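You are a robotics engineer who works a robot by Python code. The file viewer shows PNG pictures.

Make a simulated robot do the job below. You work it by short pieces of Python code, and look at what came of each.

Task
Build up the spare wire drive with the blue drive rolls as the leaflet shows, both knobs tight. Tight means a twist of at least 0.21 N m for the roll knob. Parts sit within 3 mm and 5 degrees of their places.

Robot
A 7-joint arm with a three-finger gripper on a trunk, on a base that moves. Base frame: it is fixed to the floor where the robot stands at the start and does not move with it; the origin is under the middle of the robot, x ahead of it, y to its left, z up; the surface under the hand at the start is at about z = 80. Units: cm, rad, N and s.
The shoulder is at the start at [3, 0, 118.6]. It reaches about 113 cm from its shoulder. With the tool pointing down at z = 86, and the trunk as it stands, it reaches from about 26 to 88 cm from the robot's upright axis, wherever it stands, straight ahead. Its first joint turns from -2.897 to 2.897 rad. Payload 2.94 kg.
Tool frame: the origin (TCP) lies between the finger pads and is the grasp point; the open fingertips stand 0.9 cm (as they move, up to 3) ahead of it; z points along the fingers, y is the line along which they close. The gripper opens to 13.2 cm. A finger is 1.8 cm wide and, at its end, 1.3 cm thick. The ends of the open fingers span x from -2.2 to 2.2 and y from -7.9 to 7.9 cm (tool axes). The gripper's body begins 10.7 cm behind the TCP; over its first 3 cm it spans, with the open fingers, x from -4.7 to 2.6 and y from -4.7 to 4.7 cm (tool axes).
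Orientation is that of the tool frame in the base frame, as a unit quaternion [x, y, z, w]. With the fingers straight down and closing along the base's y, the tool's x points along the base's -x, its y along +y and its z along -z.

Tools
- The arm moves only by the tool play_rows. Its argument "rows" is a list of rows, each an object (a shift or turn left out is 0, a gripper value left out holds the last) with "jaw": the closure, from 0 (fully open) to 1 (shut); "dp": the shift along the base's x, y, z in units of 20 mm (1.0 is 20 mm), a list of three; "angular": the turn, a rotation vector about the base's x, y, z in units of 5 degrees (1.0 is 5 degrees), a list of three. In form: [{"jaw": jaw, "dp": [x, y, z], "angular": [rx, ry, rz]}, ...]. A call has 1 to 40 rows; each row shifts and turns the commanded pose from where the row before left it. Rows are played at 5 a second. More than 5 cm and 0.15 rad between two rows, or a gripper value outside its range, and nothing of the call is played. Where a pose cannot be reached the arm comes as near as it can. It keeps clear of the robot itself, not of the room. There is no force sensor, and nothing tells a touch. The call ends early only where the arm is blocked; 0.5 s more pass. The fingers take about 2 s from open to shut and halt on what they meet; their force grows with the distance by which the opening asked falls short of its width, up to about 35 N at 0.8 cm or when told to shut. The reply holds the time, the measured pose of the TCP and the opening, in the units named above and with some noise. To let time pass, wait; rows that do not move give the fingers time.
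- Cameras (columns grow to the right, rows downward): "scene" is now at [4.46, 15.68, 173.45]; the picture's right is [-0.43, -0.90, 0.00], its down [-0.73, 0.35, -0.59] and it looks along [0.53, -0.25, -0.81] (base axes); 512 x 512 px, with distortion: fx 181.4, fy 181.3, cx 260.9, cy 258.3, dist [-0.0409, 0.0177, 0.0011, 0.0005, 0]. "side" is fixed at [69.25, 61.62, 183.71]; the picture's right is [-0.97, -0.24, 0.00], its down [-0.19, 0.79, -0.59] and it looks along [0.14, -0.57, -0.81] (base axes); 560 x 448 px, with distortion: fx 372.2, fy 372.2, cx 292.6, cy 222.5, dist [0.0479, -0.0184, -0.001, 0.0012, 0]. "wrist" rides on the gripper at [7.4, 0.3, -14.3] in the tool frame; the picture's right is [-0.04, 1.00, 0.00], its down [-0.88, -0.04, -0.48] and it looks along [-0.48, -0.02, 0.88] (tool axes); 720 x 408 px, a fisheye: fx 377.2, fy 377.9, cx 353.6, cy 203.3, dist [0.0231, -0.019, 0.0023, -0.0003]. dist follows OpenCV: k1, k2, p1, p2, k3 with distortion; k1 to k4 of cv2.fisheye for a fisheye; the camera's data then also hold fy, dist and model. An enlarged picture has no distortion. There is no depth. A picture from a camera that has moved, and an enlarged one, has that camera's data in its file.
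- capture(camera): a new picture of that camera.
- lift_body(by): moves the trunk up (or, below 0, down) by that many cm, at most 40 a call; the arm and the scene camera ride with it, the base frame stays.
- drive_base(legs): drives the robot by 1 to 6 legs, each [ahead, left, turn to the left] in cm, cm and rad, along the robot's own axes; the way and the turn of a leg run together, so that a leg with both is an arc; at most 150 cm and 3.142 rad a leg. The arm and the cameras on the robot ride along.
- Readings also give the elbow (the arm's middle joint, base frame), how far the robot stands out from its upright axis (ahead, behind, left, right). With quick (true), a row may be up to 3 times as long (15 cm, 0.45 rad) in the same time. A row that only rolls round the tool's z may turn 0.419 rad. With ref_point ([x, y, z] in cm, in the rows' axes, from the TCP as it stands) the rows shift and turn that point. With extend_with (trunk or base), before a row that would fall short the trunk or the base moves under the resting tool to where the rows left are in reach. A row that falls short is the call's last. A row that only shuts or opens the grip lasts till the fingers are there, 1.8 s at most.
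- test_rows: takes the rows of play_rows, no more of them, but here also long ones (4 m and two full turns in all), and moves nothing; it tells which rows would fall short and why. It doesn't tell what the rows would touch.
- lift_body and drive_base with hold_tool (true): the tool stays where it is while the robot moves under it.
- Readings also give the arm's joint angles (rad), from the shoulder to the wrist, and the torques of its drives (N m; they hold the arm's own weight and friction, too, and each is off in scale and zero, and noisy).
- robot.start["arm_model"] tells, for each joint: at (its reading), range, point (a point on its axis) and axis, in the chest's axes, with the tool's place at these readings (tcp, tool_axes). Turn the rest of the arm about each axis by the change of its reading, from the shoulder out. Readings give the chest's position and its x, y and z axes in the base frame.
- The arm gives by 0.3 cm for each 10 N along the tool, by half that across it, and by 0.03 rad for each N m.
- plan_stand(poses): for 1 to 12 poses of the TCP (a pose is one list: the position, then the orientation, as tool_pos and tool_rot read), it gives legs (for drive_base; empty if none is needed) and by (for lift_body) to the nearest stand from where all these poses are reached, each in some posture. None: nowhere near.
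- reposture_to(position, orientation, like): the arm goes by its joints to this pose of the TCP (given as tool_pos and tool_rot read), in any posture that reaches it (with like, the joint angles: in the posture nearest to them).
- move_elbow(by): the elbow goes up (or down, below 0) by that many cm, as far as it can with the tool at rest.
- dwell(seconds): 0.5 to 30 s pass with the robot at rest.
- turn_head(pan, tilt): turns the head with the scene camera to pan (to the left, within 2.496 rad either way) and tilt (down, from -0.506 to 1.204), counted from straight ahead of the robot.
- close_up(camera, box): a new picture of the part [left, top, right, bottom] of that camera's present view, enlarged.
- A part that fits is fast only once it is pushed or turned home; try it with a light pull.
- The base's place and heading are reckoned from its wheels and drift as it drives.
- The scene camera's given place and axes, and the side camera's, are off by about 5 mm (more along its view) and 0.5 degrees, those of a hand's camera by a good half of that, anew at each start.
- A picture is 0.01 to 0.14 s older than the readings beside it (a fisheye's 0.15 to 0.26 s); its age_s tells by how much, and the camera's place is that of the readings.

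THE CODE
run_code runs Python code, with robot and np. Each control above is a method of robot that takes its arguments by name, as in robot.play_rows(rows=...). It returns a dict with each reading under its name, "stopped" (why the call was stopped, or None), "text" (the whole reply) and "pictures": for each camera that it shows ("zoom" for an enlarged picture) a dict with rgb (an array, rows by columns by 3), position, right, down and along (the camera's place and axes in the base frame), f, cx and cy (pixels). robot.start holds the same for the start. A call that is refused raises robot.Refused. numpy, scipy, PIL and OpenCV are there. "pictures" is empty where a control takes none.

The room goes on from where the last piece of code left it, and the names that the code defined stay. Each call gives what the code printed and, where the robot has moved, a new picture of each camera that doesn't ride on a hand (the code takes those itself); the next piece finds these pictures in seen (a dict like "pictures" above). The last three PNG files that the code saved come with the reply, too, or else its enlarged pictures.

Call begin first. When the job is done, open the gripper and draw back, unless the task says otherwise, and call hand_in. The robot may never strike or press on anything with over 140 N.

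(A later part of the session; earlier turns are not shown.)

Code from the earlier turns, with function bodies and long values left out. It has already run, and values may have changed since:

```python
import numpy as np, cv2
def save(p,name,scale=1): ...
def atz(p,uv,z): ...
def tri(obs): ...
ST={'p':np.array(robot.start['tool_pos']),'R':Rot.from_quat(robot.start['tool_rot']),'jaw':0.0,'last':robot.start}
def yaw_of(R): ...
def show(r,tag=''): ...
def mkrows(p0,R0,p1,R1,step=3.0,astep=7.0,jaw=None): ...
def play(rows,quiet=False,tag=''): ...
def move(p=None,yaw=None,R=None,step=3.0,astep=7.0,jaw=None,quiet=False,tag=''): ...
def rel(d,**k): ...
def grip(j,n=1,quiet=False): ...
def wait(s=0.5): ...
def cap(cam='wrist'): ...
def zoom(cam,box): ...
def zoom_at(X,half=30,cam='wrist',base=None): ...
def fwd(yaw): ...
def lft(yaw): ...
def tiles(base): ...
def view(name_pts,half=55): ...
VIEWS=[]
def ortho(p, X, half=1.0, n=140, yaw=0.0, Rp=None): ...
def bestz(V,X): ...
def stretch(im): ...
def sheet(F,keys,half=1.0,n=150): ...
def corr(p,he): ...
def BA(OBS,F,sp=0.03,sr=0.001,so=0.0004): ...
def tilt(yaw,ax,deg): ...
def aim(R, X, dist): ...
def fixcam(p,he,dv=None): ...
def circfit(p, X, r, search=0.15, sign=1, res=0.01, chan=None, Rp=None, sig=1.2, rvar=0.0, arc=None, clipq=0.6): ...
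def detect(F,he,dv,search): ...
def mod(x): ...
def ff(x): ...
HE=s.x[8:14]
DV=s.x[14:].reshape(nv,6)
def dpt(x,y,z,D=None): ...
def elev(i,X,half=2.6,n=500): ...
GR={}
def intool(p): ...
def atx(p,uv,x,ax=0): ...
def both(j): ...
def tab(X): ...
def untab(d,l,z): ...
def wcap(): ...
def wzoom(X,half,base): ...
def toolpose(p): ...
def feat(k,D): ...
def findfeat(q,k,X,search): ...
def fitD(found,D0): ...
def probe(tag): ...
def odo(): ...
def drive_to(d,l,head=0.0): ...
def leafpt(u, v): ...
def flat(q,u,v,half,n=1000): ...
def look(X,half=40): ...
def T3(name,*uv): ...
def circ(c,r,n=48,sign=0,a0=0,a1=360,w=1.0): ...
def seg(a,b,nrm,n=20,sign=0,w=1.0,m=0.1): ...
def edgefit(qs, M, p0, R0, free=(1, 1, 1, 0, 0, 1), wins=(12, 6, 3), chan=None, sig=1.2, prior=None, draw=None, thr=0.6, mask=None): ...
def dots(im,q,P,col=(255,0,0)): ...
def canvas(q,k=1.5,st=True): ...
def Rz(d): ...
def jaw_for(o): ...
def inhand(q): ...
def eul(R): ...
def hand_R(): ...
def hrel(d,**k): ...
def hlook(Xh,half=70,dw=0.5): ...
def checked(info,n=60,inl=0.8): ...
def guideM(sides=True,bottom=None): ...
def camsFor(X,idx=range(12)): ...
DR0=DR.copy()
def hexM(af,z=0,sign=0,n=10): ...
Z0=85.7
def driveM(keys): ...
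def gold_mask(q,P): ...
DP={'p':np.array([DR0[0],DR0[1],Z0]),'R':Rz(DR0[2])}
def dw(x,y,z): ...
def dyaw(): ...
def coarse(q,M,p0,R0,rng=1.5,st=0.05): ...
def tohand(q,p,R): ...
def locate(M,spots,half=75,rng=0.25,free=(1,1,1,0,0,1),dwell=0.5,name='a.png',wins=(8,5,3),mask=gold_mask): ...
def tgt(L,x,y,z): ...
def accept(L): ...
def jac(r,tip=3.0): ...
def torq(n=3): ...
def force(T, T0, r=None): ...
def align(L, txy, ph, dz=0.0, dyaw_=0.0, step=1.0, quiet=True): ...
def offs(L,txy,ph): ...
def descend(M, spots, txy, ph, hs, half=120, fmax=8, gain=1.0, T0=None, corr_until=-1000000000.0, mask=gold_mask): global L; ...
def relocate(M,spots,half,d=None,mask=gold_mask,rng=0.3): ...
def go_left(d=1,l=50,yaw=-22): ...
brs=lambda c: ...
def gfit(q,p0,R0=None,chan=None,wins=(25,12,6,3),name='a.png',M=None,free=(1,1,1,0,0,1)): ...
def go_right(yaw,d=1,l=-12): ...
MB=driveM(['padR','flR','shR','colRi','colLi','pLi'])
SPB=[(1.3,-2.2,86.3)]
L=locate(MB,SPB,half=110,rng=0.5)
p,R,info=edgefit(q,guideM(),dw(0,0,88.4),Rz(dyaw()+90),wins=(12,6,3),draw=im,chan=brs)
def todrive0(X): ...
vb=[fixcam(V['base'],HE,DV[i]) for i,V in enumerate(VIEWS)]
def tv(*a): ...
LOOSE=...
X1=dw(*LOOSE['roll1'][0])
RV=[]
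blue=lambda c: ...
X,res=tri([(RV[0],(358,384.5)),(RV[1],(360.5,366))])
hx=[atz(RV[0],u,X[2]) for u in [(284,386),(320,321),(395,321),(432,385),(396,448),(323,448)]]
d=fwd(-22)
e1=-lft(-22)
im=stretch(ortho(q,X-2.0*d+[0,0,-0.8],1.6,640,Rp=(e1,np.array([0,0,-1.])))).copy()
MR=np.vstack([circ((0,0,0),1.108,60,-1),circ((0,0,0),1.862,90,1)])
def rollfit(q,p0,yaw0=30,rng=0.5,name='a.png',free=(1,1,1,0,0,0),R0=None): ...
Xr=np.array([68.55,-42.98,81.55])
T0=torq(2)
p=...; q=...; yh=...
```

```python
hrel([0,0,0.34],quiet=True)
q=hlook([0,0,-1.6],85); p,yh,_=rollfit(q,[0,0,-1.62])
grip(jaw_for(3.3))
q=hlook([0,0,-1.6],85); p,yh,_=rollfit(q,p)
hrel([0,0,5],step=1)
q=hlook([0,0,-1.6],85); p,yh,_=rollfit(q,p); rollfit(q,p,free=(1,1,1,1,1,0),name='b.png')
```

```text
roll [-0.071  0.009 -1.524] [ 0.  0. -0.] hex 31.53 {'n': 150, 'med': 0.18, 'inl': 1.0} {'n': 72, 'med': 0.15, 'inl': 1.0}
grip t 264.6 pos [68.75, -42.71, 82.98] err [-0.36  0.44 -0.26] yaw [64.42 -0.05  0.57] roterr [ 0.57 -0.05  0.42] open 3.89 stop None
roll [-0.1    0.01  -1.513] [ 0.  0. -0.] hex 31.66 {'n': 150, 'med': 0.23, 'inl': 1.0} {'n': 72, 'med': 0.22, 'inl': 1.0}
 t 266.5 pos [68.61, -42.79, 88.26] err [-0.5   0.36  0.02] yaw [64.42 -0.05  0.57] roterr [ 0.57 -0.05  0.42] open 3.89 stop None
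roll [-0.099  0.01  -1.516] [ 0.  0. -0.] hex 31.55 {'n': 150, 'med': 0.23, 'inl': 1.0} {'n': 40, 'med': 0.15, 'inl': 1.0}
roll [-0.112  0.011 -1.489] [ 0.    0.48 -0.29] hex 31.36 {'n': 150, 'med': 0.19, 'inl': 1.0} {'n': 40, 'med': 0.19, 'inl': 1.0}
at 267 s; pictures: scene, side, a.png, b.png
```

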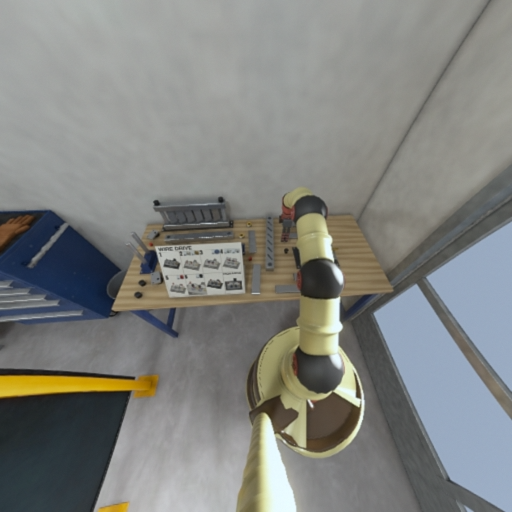

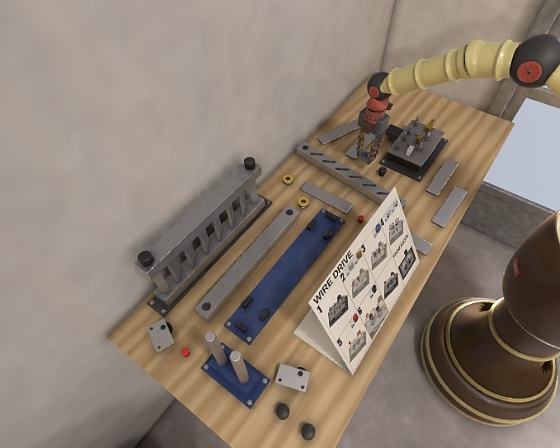

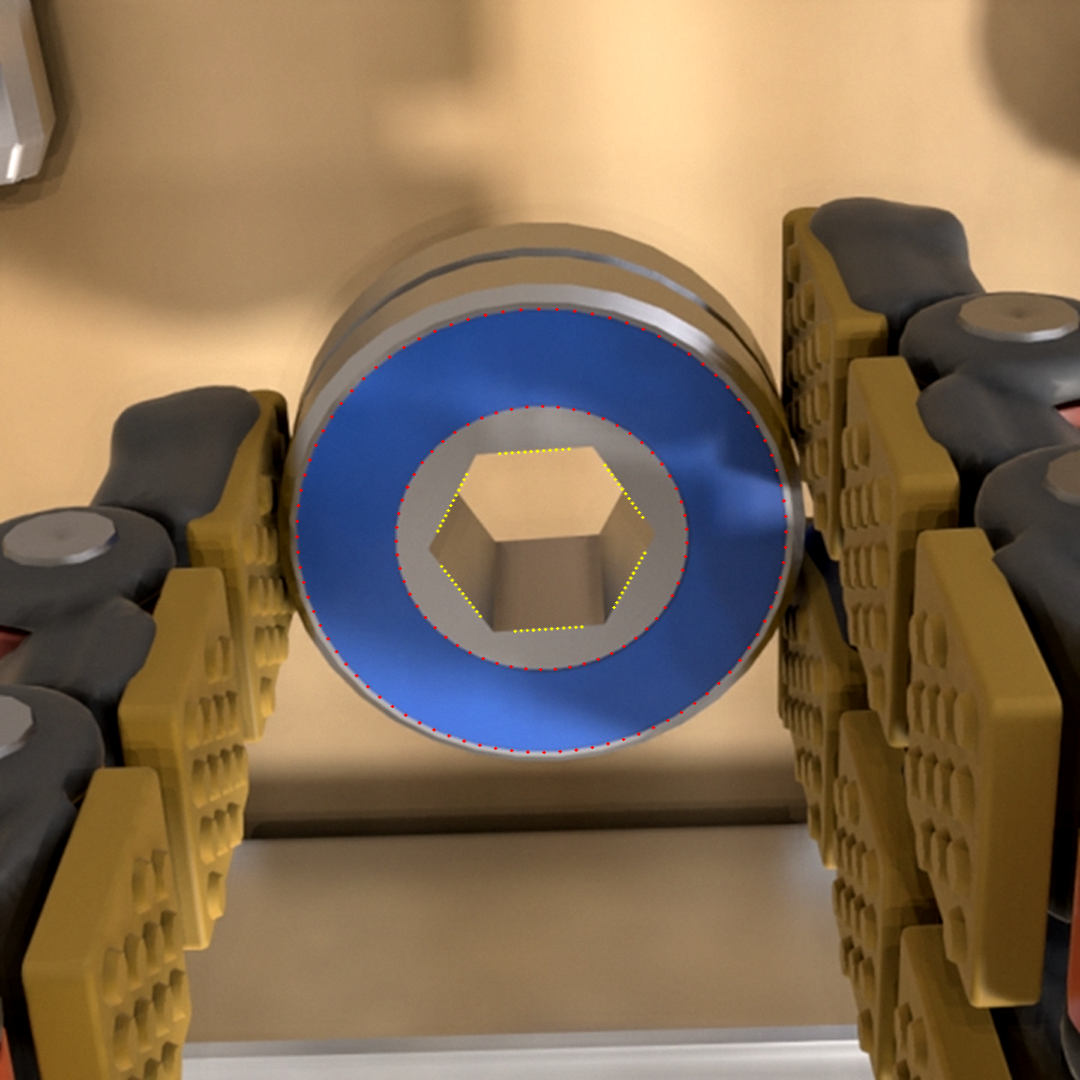

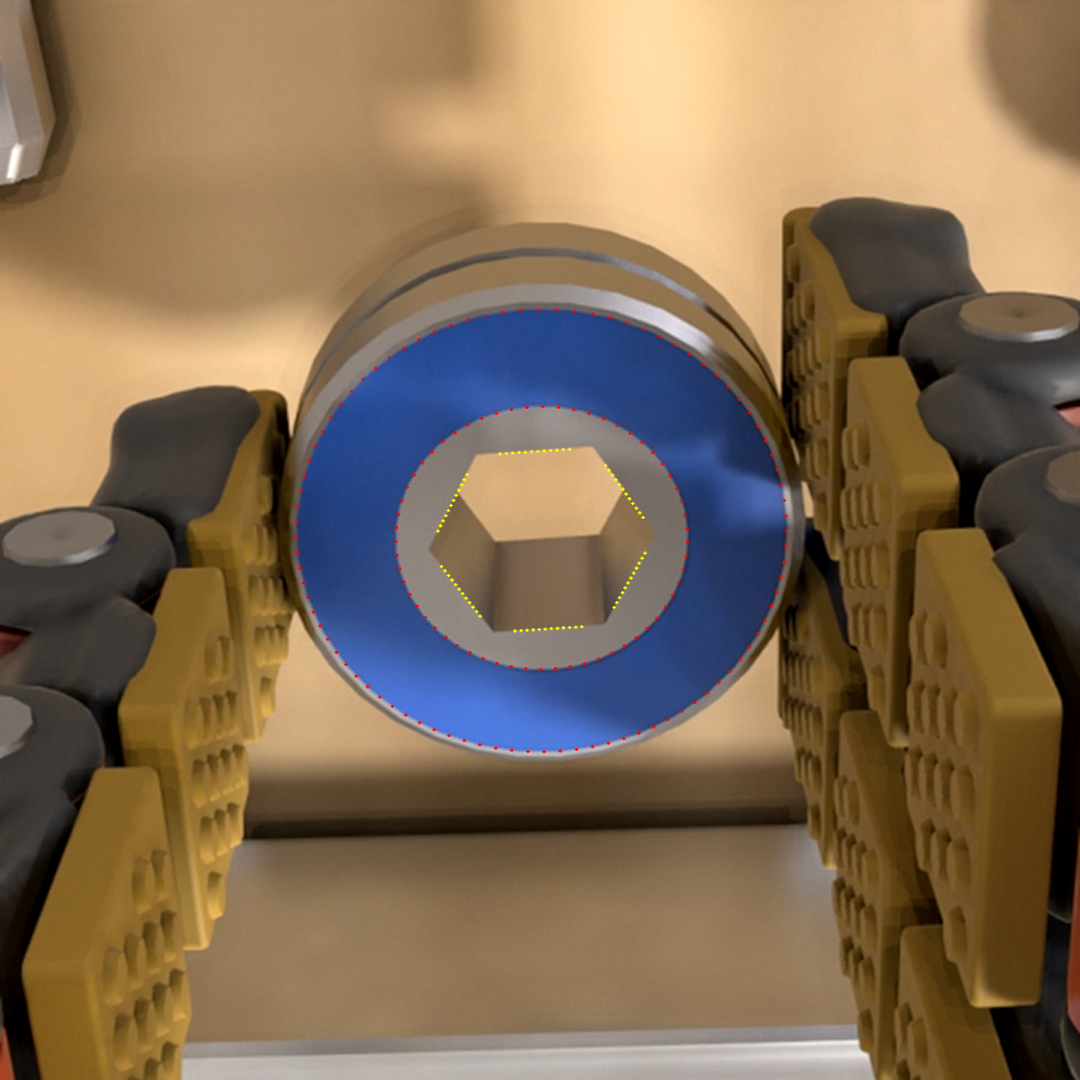

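```python
RB=p+[0,0,-1.6]; RY=yh
rel([0,0,12],quiet=True)
TL=(-2.04,3.6,87.85)
def cmd_for(X): # commanded pose that puts the true TCP near X
    tp,_=toolpose(wcap()); return np.array(X)+(ST['p']-tp)
move(dw(-2.04,3.6,100),yaw=dyaw()+120-RY,quiet=True)
move(dw(-2.04,3.6,95.5),quiet=True)
ML=driveM(['padR','flR','shR','colRi','colLi','padL','pLi']); SPL=[(0.8,-0.2,86.3)]
L=locate(ML,SPL,half=120,rng=0.8); accept(L); checked(L['info'],100,0.6)
e,h=offs(L,TL,RB); align(L,TL,RB,dz=-(h-1.8),dyaw_=eul(L['Rh'])[0]+120-RY)
L=locate(ML,SPL,half=130,rng=0.5); accept(L); print(offs(L,TL,RB),eul(L['Rh']),L['info'])
q=hlook([0,0,-1.6],85,dw=0); rollfit(q,RB+[0,0,1.6],name='b.png');
```

```text
off [-0.121 -0.732] height 4.47 yaw [-88.82   0.41  -0.13] {'n': 243, 'med': 0.17, 'inl': 0.95}
(array([-0.007, -0.019]), 1.851) [-88.31   0.44  -0.15] {'n': 236, 'med': 0.17, 'inl': 0.94}
roll [-0.099  0.01  -1.514] [ 0.  0. -0.] hex 31.54 {'n': 150, 'med': 0.2, 'inl': 1.0} {'n': 41, 'med': 0.17, 'inl': 1.0}
at 275 s; pictures: scene, side, a.png, b.png
```

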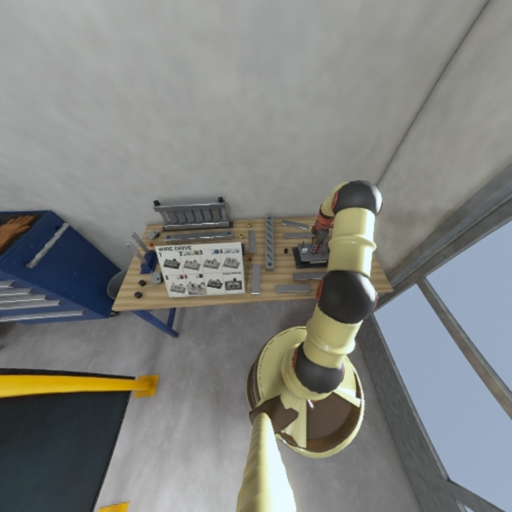

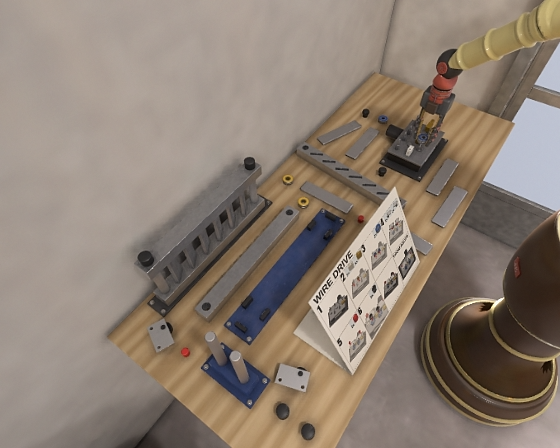

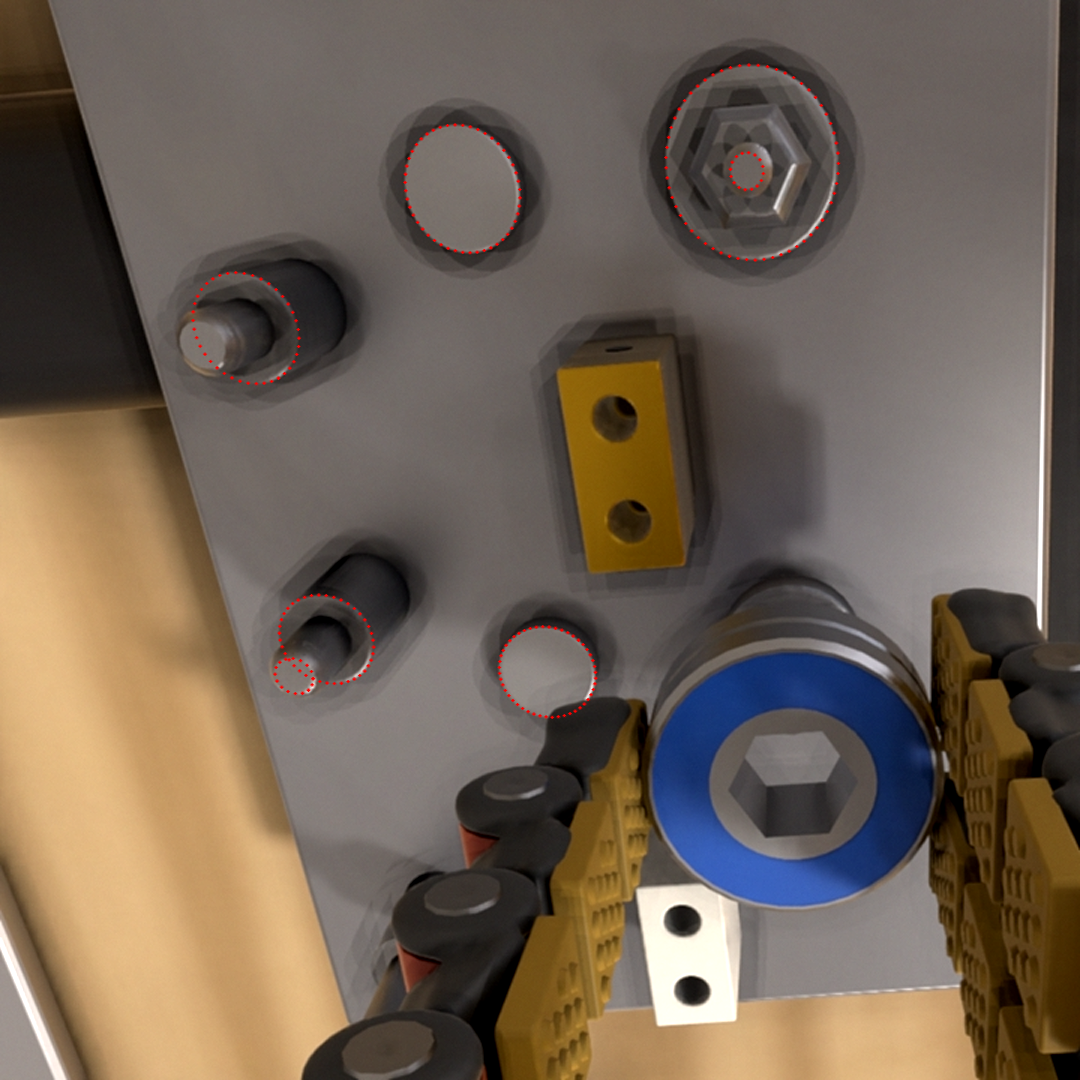

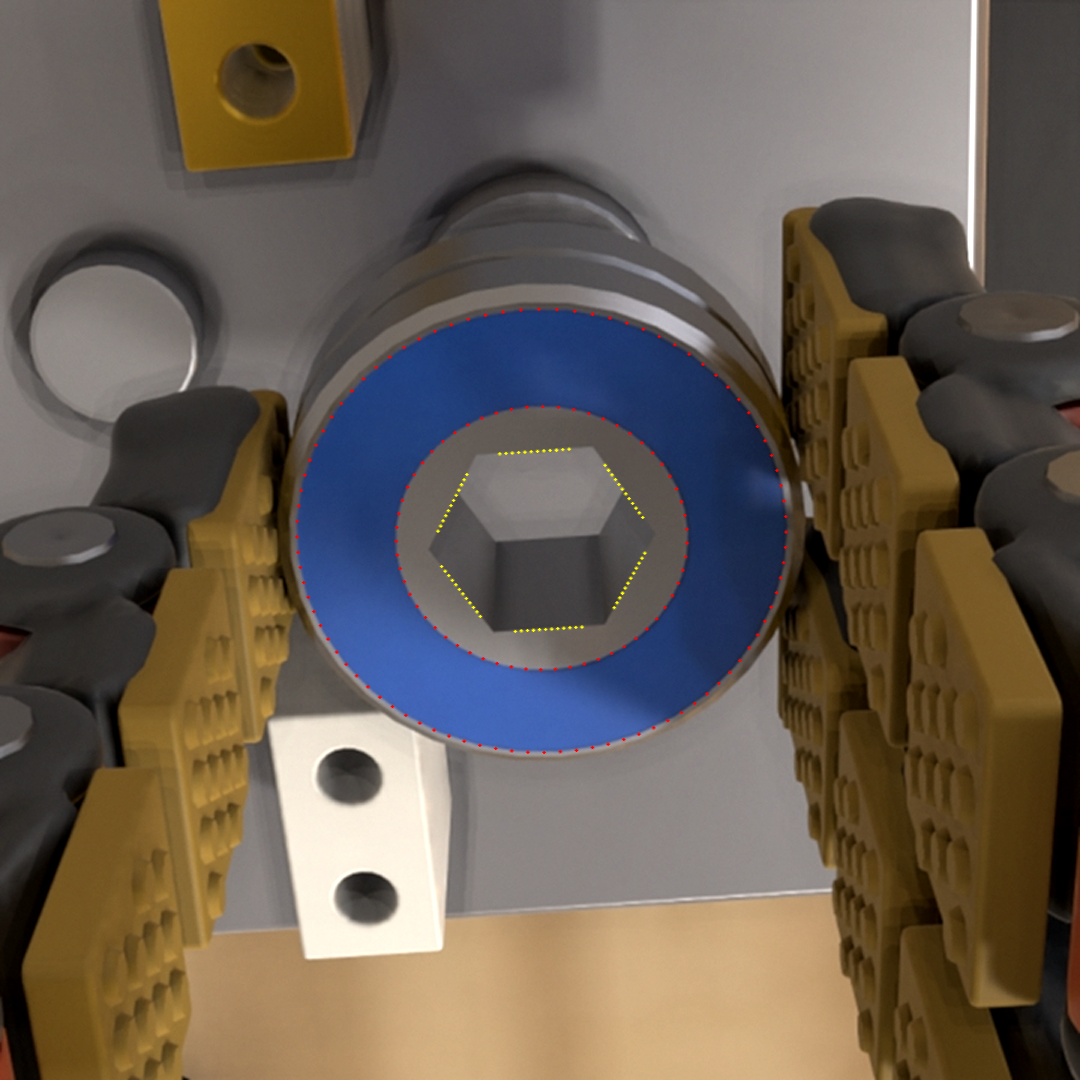

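```python
def descend(M,spots,txy,ph,hs,half=120,fmax=8,gain=0.7,T0=None,corr_until=0.0,mask=gold_mask,fl=7,kf=0.008):
    global L
    F=np.zeros(3)
    for hw in hs:
        e,h=offs(L,txy,ph)
        if h>corr_until: lat=e*gain
        else: lat=np.sign(F[:2])*np.maximum(np.abs(F[:2])-2.0,0)*kf
        d=hand_R().apply([lat[0],lat[1],0]); d[2]=hw-h
        rel(d,step=0.25,quiet=True)
        T=torq(2)
        L=relocate(M,spots,half,d,mask)
        if T0 is None: T0=T
        F=force(T,T0); print('want',hw,'got',offs(L,txy,ph),'rot',eul(L['Rh']),'F',F,L['info']['inl'],'open',ST['last']['opening'])
        if F[2]>fmax or np.hypot(*F[:2])>fl: print('force limit'); break
    return T0
T0=descend(ML,SPL,TL,RB,[0.7,0.3,0.05,-0.3,-0.7,-1.1,-1.4,-1.6,-1.75,-1.85],half=135,fmax=7)
q=hlook([0,0,-1.6],85,dw=0); rollfit(q,RB+[0,0,1.6],name='b.png');
save(zoom_at(dw(0,2,88),22,'side'),'c.png',1.5)
```

```text
want 0.7 got (array([0.155, 0.025]), 0.756) rot [-88.31   0.37  -0.04] F [0. 0. 0.] 0.93 open 3.89
want 0.3 got (array([0.04 , 0.093]), 0.235) rot [-88.31   0.35  -0.1 ] F [ 0.1  0.  -0.2] 0.94 open 3.89
want 0.05 got (array([0.081, 0.026]), 0.099) rot [-88.32   0.42  -0.14] F [ 0.   0.1 -0.2] 0.92 open 3.89
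want -0.3 got (array([ 0.043, -0.025]), -0.259) rot [-88.3    0.32  -0.14] F [0.1 0.1 0. ] 0.94 open 3.89
want -0.7 got (array([-0.05 , -0.004]), -0.767) rot [-88.31   0.43  -0.09] F [ 1.5  0.1 -0.5] 0.95 open 3.89
want -1.1 got (array([-0.051,  0.024]), -1.093) rot [-88.31   0.47  -0.12] F [1.3 1.4 0. ] 0.92 open 3.89
want -1.4 got (array([-0.048, -0.028]), -1.385) rot [-88.33   0.44  -0.12] F [ 0.3 -0.1 -0.4] 0.94 open 3.89
want -1.6 got (array([-0.05 ,  0.014]), -1.648) rot [-88.3    0.38  -0.14] F [ 1.7 -0.2 -0.4] 0.93 open 3.89
want -1.75 got (array([-0.05 ,  0.024]), -1.699) rot [-88.31   0.39  -0.24] F [2.6 1.  2.2] 0.95 open 3.89
want -1.85 got (array([-0.05 ,  0.024]), -1.697) rot [-88.31   0.38  -0.15] F [3.  0.  5.1] 0.93 open 3.89
roll [-0.099  0.01  -1.513] [ 0.  0. -0.] hex 31.69 {'n': 150, 'med': 0.21, 'inl': 1.0} {'n': 62, 'med': 0.24, 'inl': 0.98}
at 292 s; pictures: scene, side, a.png, b.png, c.png
```

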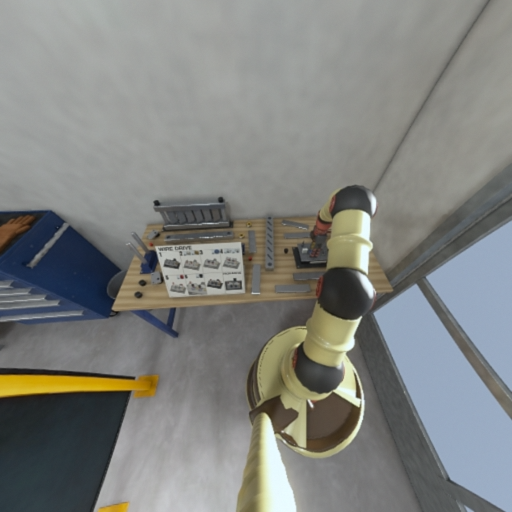

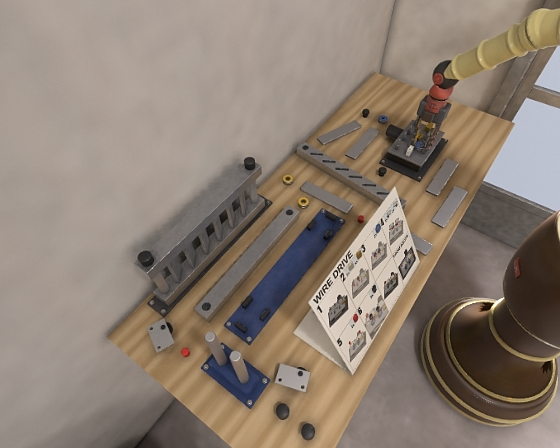

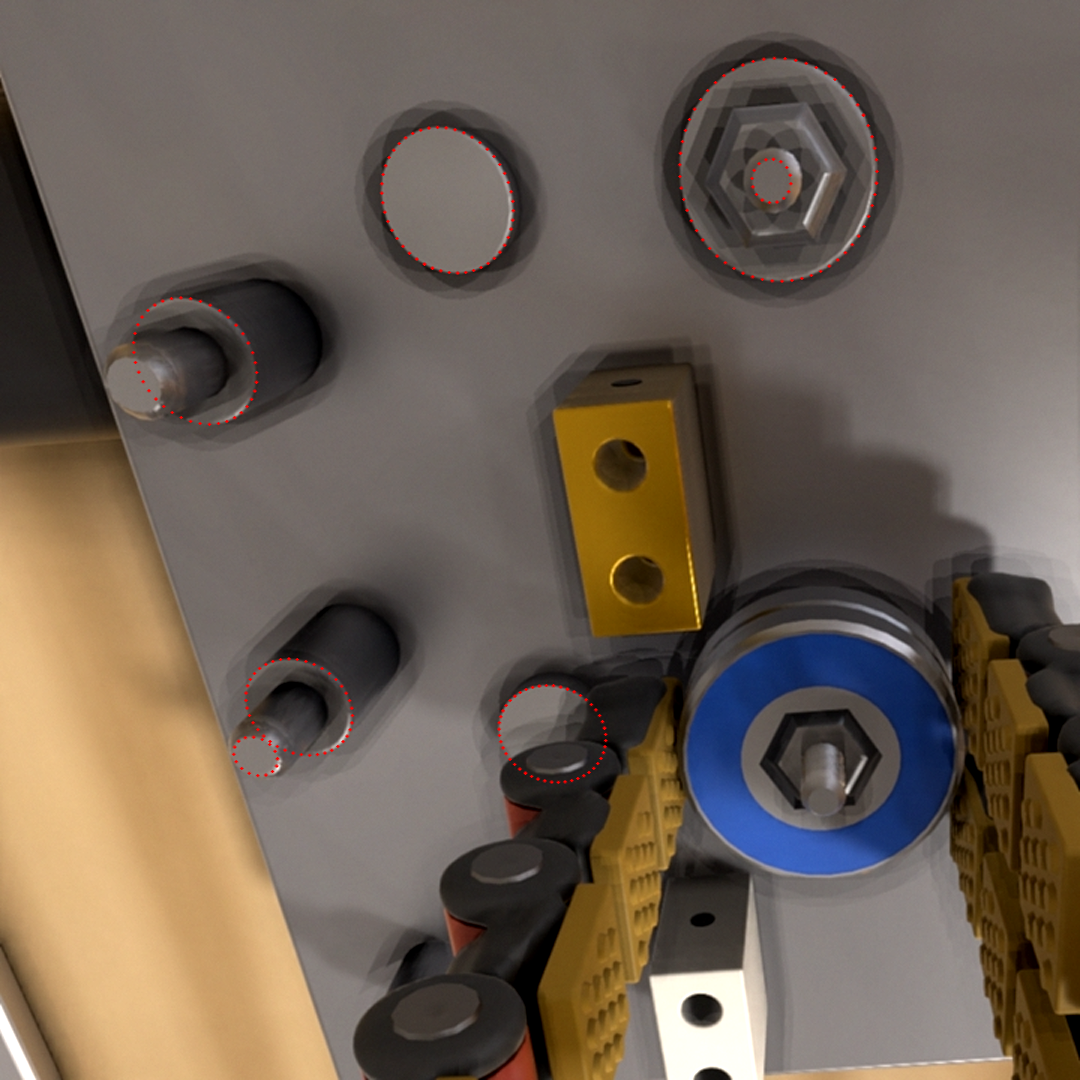

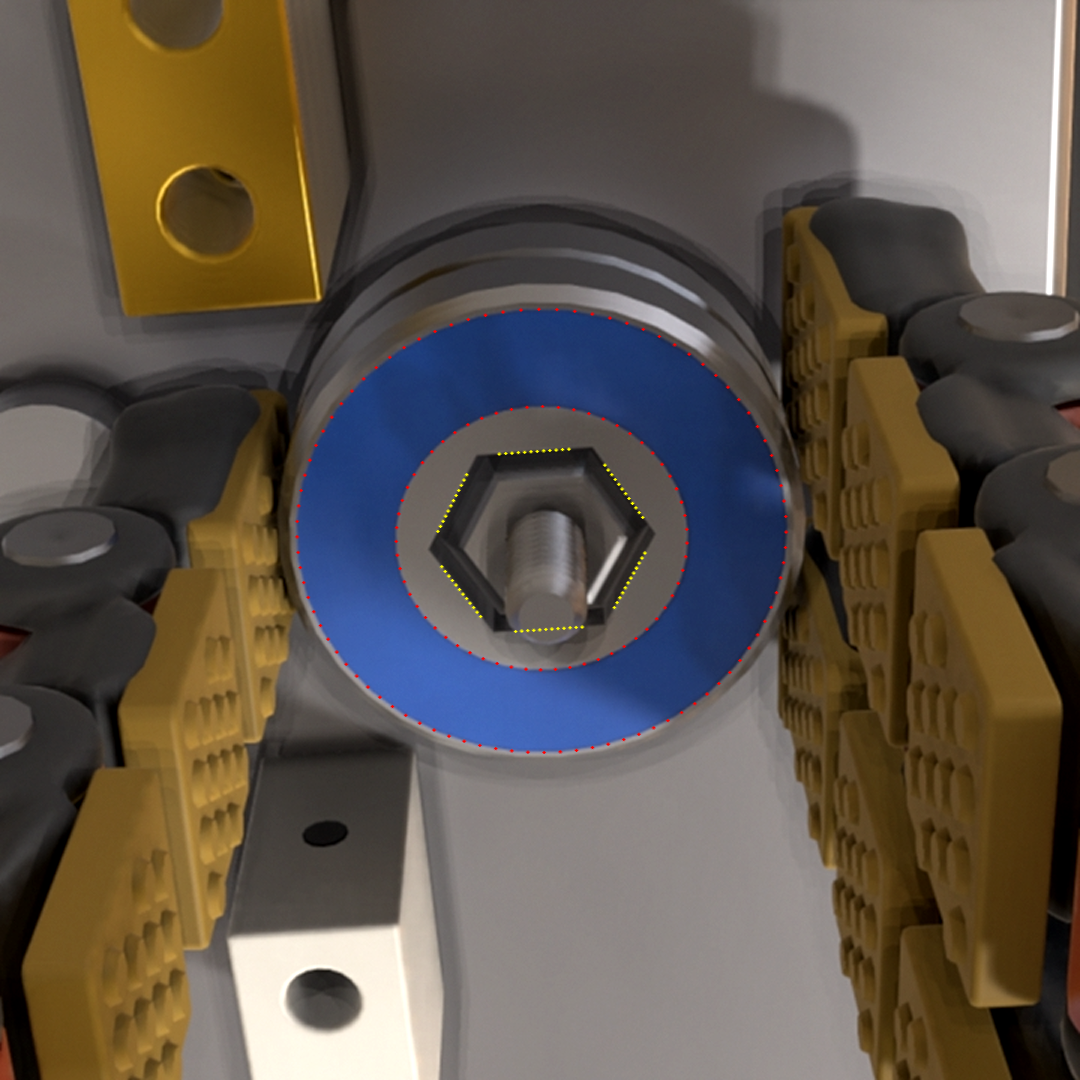

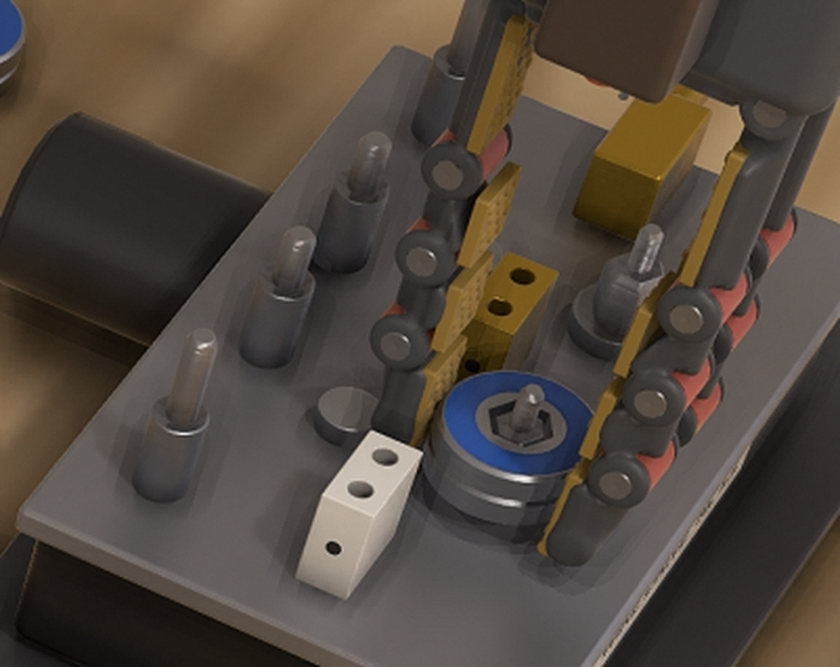

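```python
rel([0,0,0.2],quiet=True); grip(jaw_for(4.6)); rel([0,0,5],step=1)
L=locate(ML,SPL,half=125,rng=0.5); accept(L)
q=hlook([0,0,-6.5],70,dw=0); p,yh,_=rollfit(q,tgt(L,-2.04,3.6,87.8),name='b.png'); print('in drive',L['Rh'].inv().apply(p-L['ph'])+[0,0,Z0])
rel([0,0,6],quiet=True)
X2=dw(*LOOSE['roll2'][0]); print(X2,np.linalg.norm(X2[:2]-odo()[:2]))
grip(jaw_for(5.0),quiet=True)
move(X2+[0,0,19],quiet=True)
move(X2+[0.4,-0.25,13],yaw=69)
q=hlook([0,0,-13],70); p,yh,_=rollfit(q,[0,0,-13],rng=0.9); save(q['base'],'c.png',1.5)
```

```text
grip t 293.6 pos [49.72, -52.13, 89.25] err [-0.46  0.32 -0.01] yaw [67.57  0.06  0.51] roterr [0.51 0.06 0.32] open 4.58 stop None
 t 295.1 pos [49.89, -52.19, 94.32] err [-0.29  0.26  0.06] yaw [67.57  0.06  0.51] roterr [0.51 0.06 0.32] open 4.58 stop None
roll [-0.109  0.04  -6.648] [ 0.  0. -0.] hex 31.53 {'n': 150, 'med': 0.14, 'inl': 1.0} {'n': 67, 'med': 0.14, 'inl': 1.0}
in drive [-2.045  3.64  87.697]
[ 64.332 -72.228  81.644] 91.40565286607082
 t 300.9 pos [63.22, -70.24, 94.7] err [-1.51  2.24  0.06] yaw [69.38  0.1   0.35] roterr [0.35 0.1  0.38] open 4.97 stop None
roll [  0.653   0.015 -13.07 ] [ 0.  0. -0.] hex 10.0 {'n': 13, 'med': 0.86, 'inl': 0.69} {'n': 0, 'med': nan, 'inl': nan}
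Traceback (most recent call last):
  File "code47", line 10, in <module>
    q=hlook([0,0,-13],70); p,yh,_=rollfit(q,[0,0,-13],rng=0.9); save(q['base'],'c.png',1.5)
                                  ~~~~~~~^^^^^^^^^^^^^^^^^^^^^
  File "code43", line 14, in rollfit
    print('roll',p,eul(R),'hex',round(yh,2),info,best[2]); checked(info,80,0.7); return p,yh,R
                                                           ~~~~~~~^^^^^^^^^^^^^
  File "code28", line 7, in checked
    assert info['n']>=n and info['inl']>=inl, info
           ^^^^^^^^^^^^^^^^^^^^^^^^^^^^^^^^^
AssertionError: {'n': 13, 'med': 0.86, 'inl': 0.69}
at 301 s; pictures: scene, side, b.png, a.png
```

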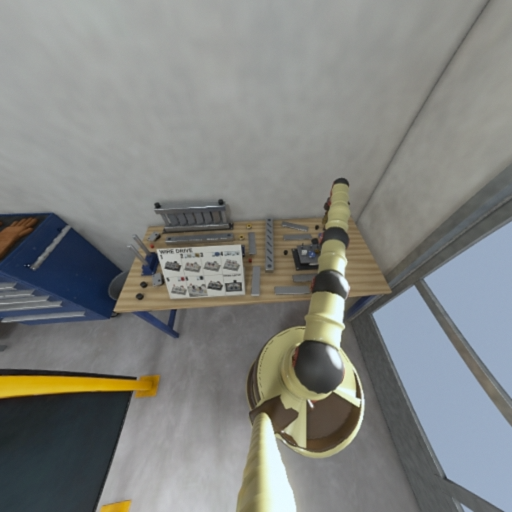

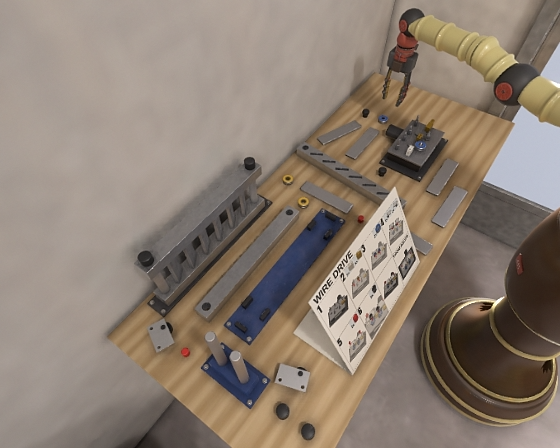

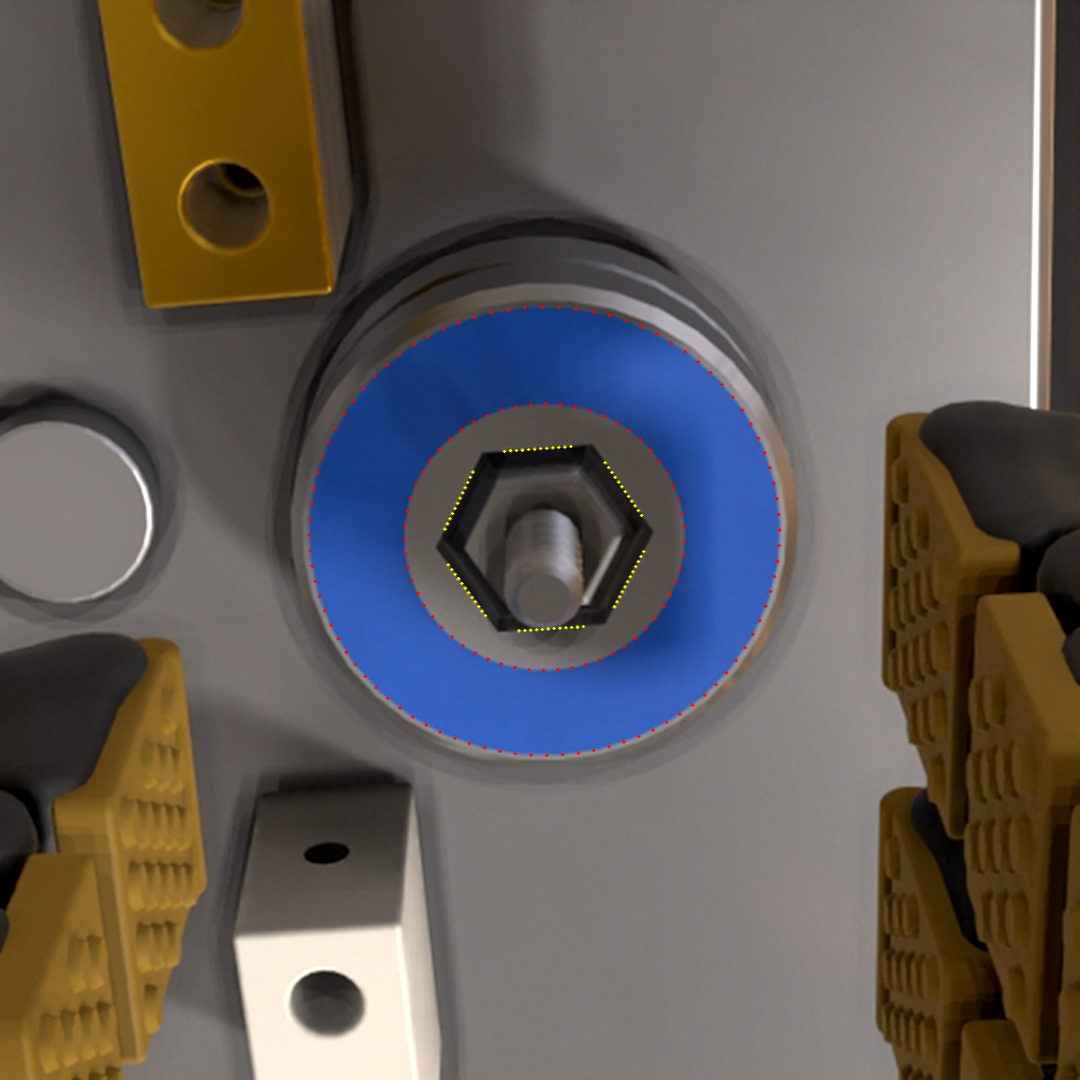

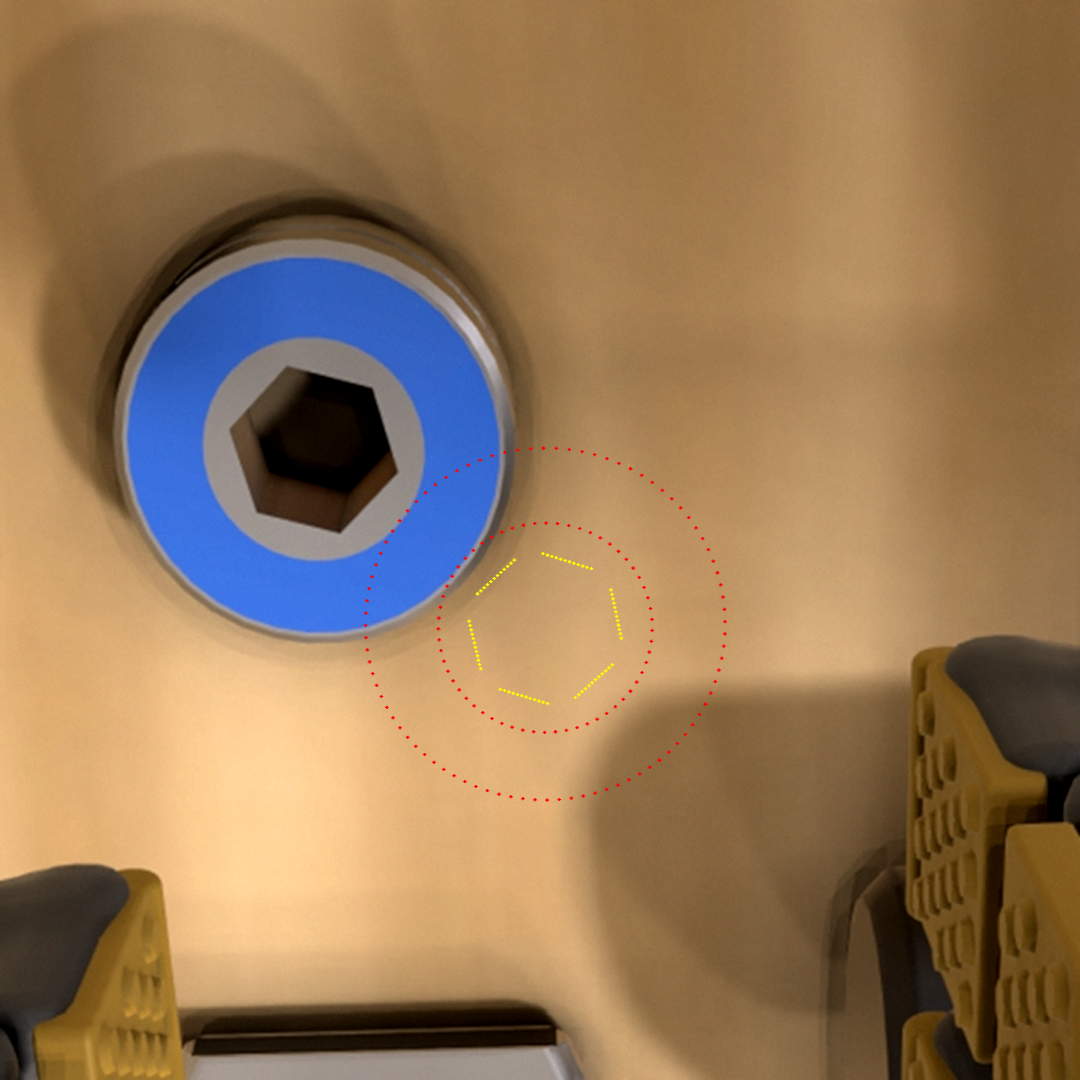

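```python
MR=np.vstack([circ((0,0,0),1.10,60,-1),circ((0,0,0),1.85,90,1)])
def resync():
    r=wait(0.5); ST['p']=np.array(r['tool_pos'])+[0.3,-0.3,0]
print(ST['last']['trunk travel left (down, up)'])
resync()
move(ST['p']+[-14,12,12],yaw=69)
resync()
c=cap('scene'); print('wall foot',[tab(atz(c,uv,0)) for uv in [(371,335),(400,410),(440,490)]],'edge',tab(atz(c,(250,304),80)))
save(zoom('scene',[250,230,512,512]),'a.png',1.5)
```

```text
[-27.3, 26.7]
 t 304.9 pos [48.66, -57.89, 106.83] err [-0.71  0.61  0.19] yaw [69.38 -0.02  0.57] roterr [ 0.57 -0.02  0.38] open 4.97 stop None
wall foot [array([ 33.895, -99.163,   0.   ]), array([-19.681, -99.296,   0.   ]), array([ -55.03 , -103.026,    0.   ])] edge [37.849  8.815 80.   ]
at 305 s; pictures: scene, side, a.png
```

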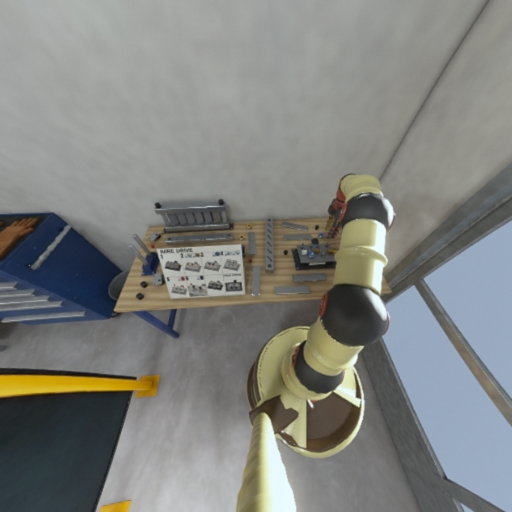

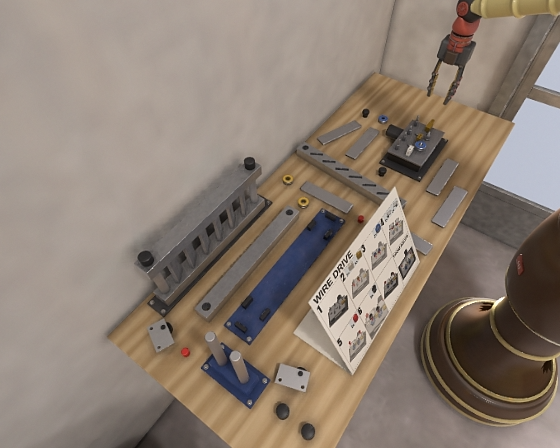

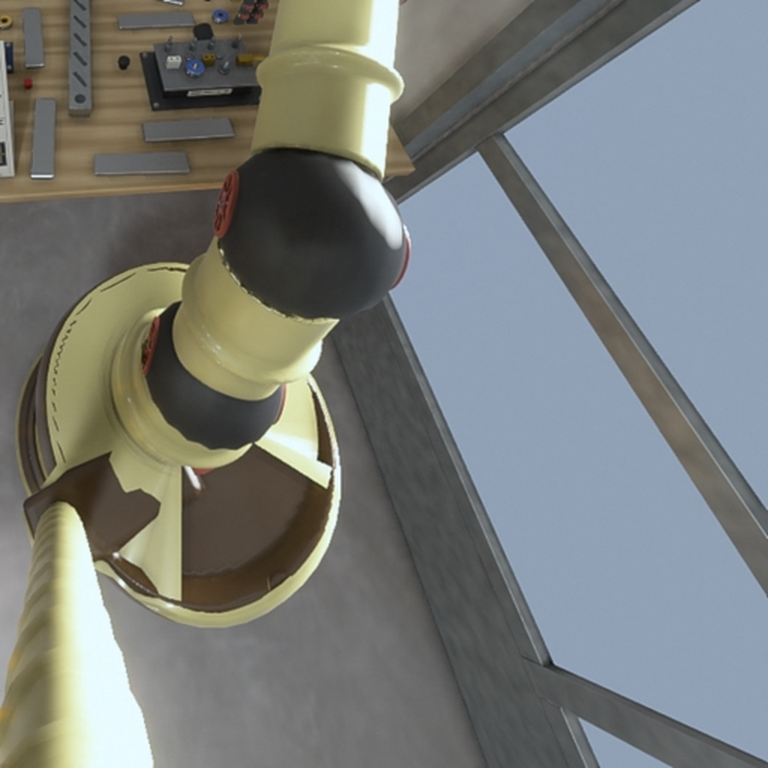

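```python
drive_to(6,-33)
resync()
X2=dw(*LOOSE['roll2'][0]); print(np.linalg.norm(X2[:2]-odo()[:2]))
move(X2+[0,0,22],yaw=69,quiet=True)
move(X2+[0.3,-0.3,13])
q=hlook([0,0,-13],70); save(q['base'],'c.png',1.5); p,yh,_=rollfit(q,[0,0,-13],rng=1.5)
```

```text
drive t 307.4 pos [45.49, -80.18, 107.02] err [-0.22  0.83  0.22] yaw [69.64  0.1   0.35] roterr [0.35 0.1  0.46] open 4.97 stop None
base [ -6.64  -33.59    0.019] [  6.25  -33.665   0.   ] [57.8, 29.2, 27.1, 56.9]
80.81345251245202
 t 312.4 pos [64.45, -72.52, 94.57] err [-0.18  0.01 -0.07] yaw [69.64  0.07  0.51] roterr [0.51 0.07 0.64] open 4.97 stop None
roll [  0.219  -0.164 -12.771] [ 0.  0. -0.] hex 13.39 {'n': 150, 'med': 0.1, 'inl': 1.0} {'n': 72, 'med': 0.47, 'inl': 1.0}
at 313 s; pictures: scene, side, c.png, a.png
```

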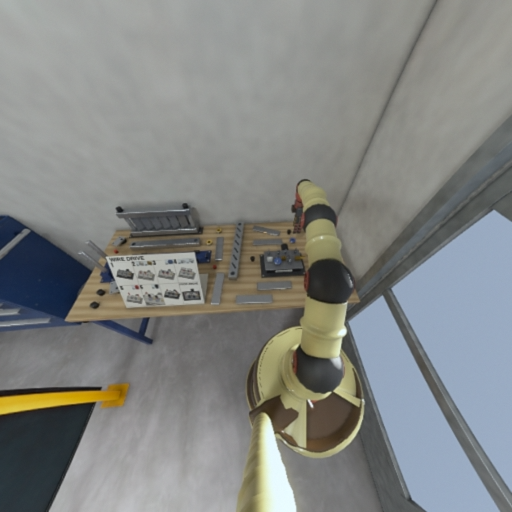

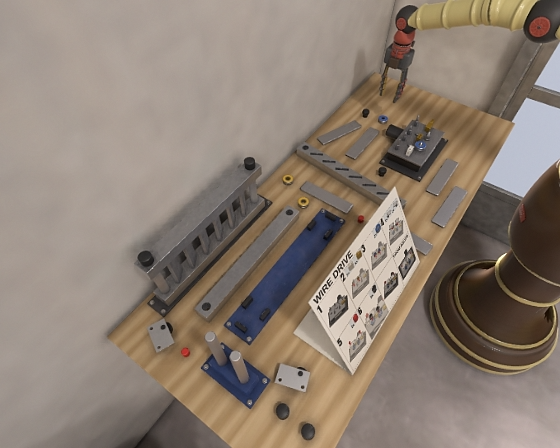

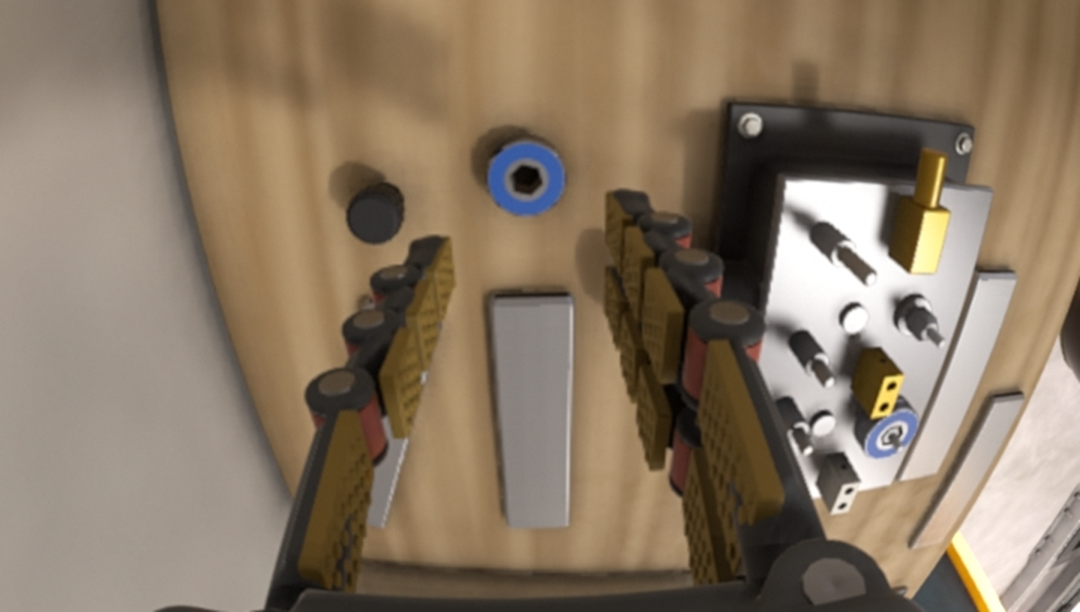

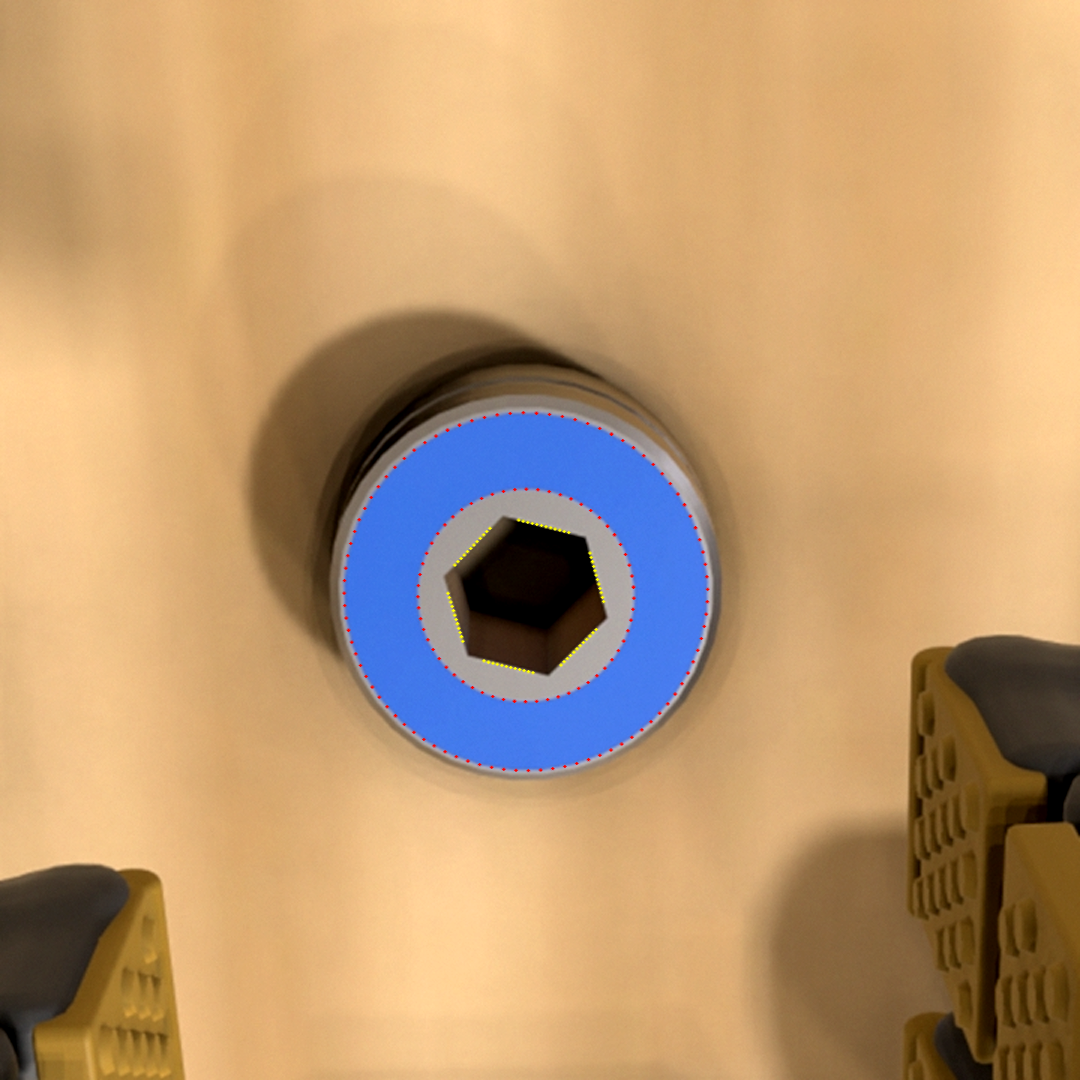

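```python
move(ST['p']+hand_R().apply([p[0],p[1],-3]),R=Rz(yh-30)*ST['R'],step=1.5,quiet=True)
rel([0,0,p[2]+3+4.5],step=1.5,quiet=True)
q=hlook([0,0,-4.5],80); p,yh,_=rollfit(q,[0,0,-4.5])
hrel([p[0]+0.05,p[1],p[2]+1.8],step=1,quiet=True)
q=hlook([0,0,-1.8],85); p,yh,_=rollfit(q,[0,0,-1.8])
hrel([p[0]+0.05,p[1],p[2]+1.5],step=1,quiet=True)
q=hlook([0,0,-1.5],85); p,yh,_=rollfit(q,[0,0,-1.5]); assert -1.65<p[2]<-1.38
grip(jaw_for(3.3))
hrel([0,0,5],step=1)
q=hlook([0,0,-1.5],85); p,yh,_=rollfit(q,p); rollfit(q,p,free=(1,1,1,1,1,0),name='b.png')
RB=p+[0,0,-1.55]; RY=yh
rel([0,0,14],quiet=True)
TR=(-2.04,-3.6,87.85)
move(dw(-2.04,-3.6,102),yaw=dyaw()+120-RY,quiet=True)
move(dw(-2.04,-3.6,96),quiet=True)
save(cap(),'c.png',1.5)
```

```text
roll [-0.17  -0.056 -4.406] [ 0.  0. -0.] hex 29.52 {'n': 150, 'med': 0.18, 'inl': 1.0} {'n': 72, 'med': 0.17, 'inl': 1.0}
roll [ 0.04  -0.038 -1.829] [ 0.  0. -0.] hex 29.58 {'n': 150, 'med': 0.22, 'inl': 1.0} {'n': 72, 'med': 0.18, 'inl': 1.0}
roll [ 0.01   0.059 -1.517] [ 0.  0. -0.] hex 29.55 {'n': 150, 'med': 0.21, 'inl': 1.0} {'n': 72, 'med': 0.18, 'inl': 1.0}
grip t 320.4 pos [64.63, -72.39, 83.21] err [-0.29  0.07 -0.23] yaw [52.98 -0.26  0.51] roterr [ 0.51 -0.26  0.59] open 3.91 stop None
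 t 321.8 pos [64.56, -72.28, 88.35] err [-0.36  0.18 -0.09] yaw [52.98 -0.26  0.51] roterr [ 0.51 -0.26  0.59] open 3.91 stop None
roll [-0.044  0.017 -1.475] [ 0.  0. -0.] hex 29.61 {'n': 150, 'med': 0.31, 'inl': 1.0} {'n': 49, 'med': 0.18, 'inl': 1.0}
roll [-0.051  0.018 -1.462] [ 0.    0.34 -0.63] hex 29.53 {'n': 150, 'med': 0.19, 'inl': 1.0} {'n': 49, 'med': 0.22, 'inl': 1.0}
at 328 s; pictures: scene, side, a.png, b.png, c.png
```

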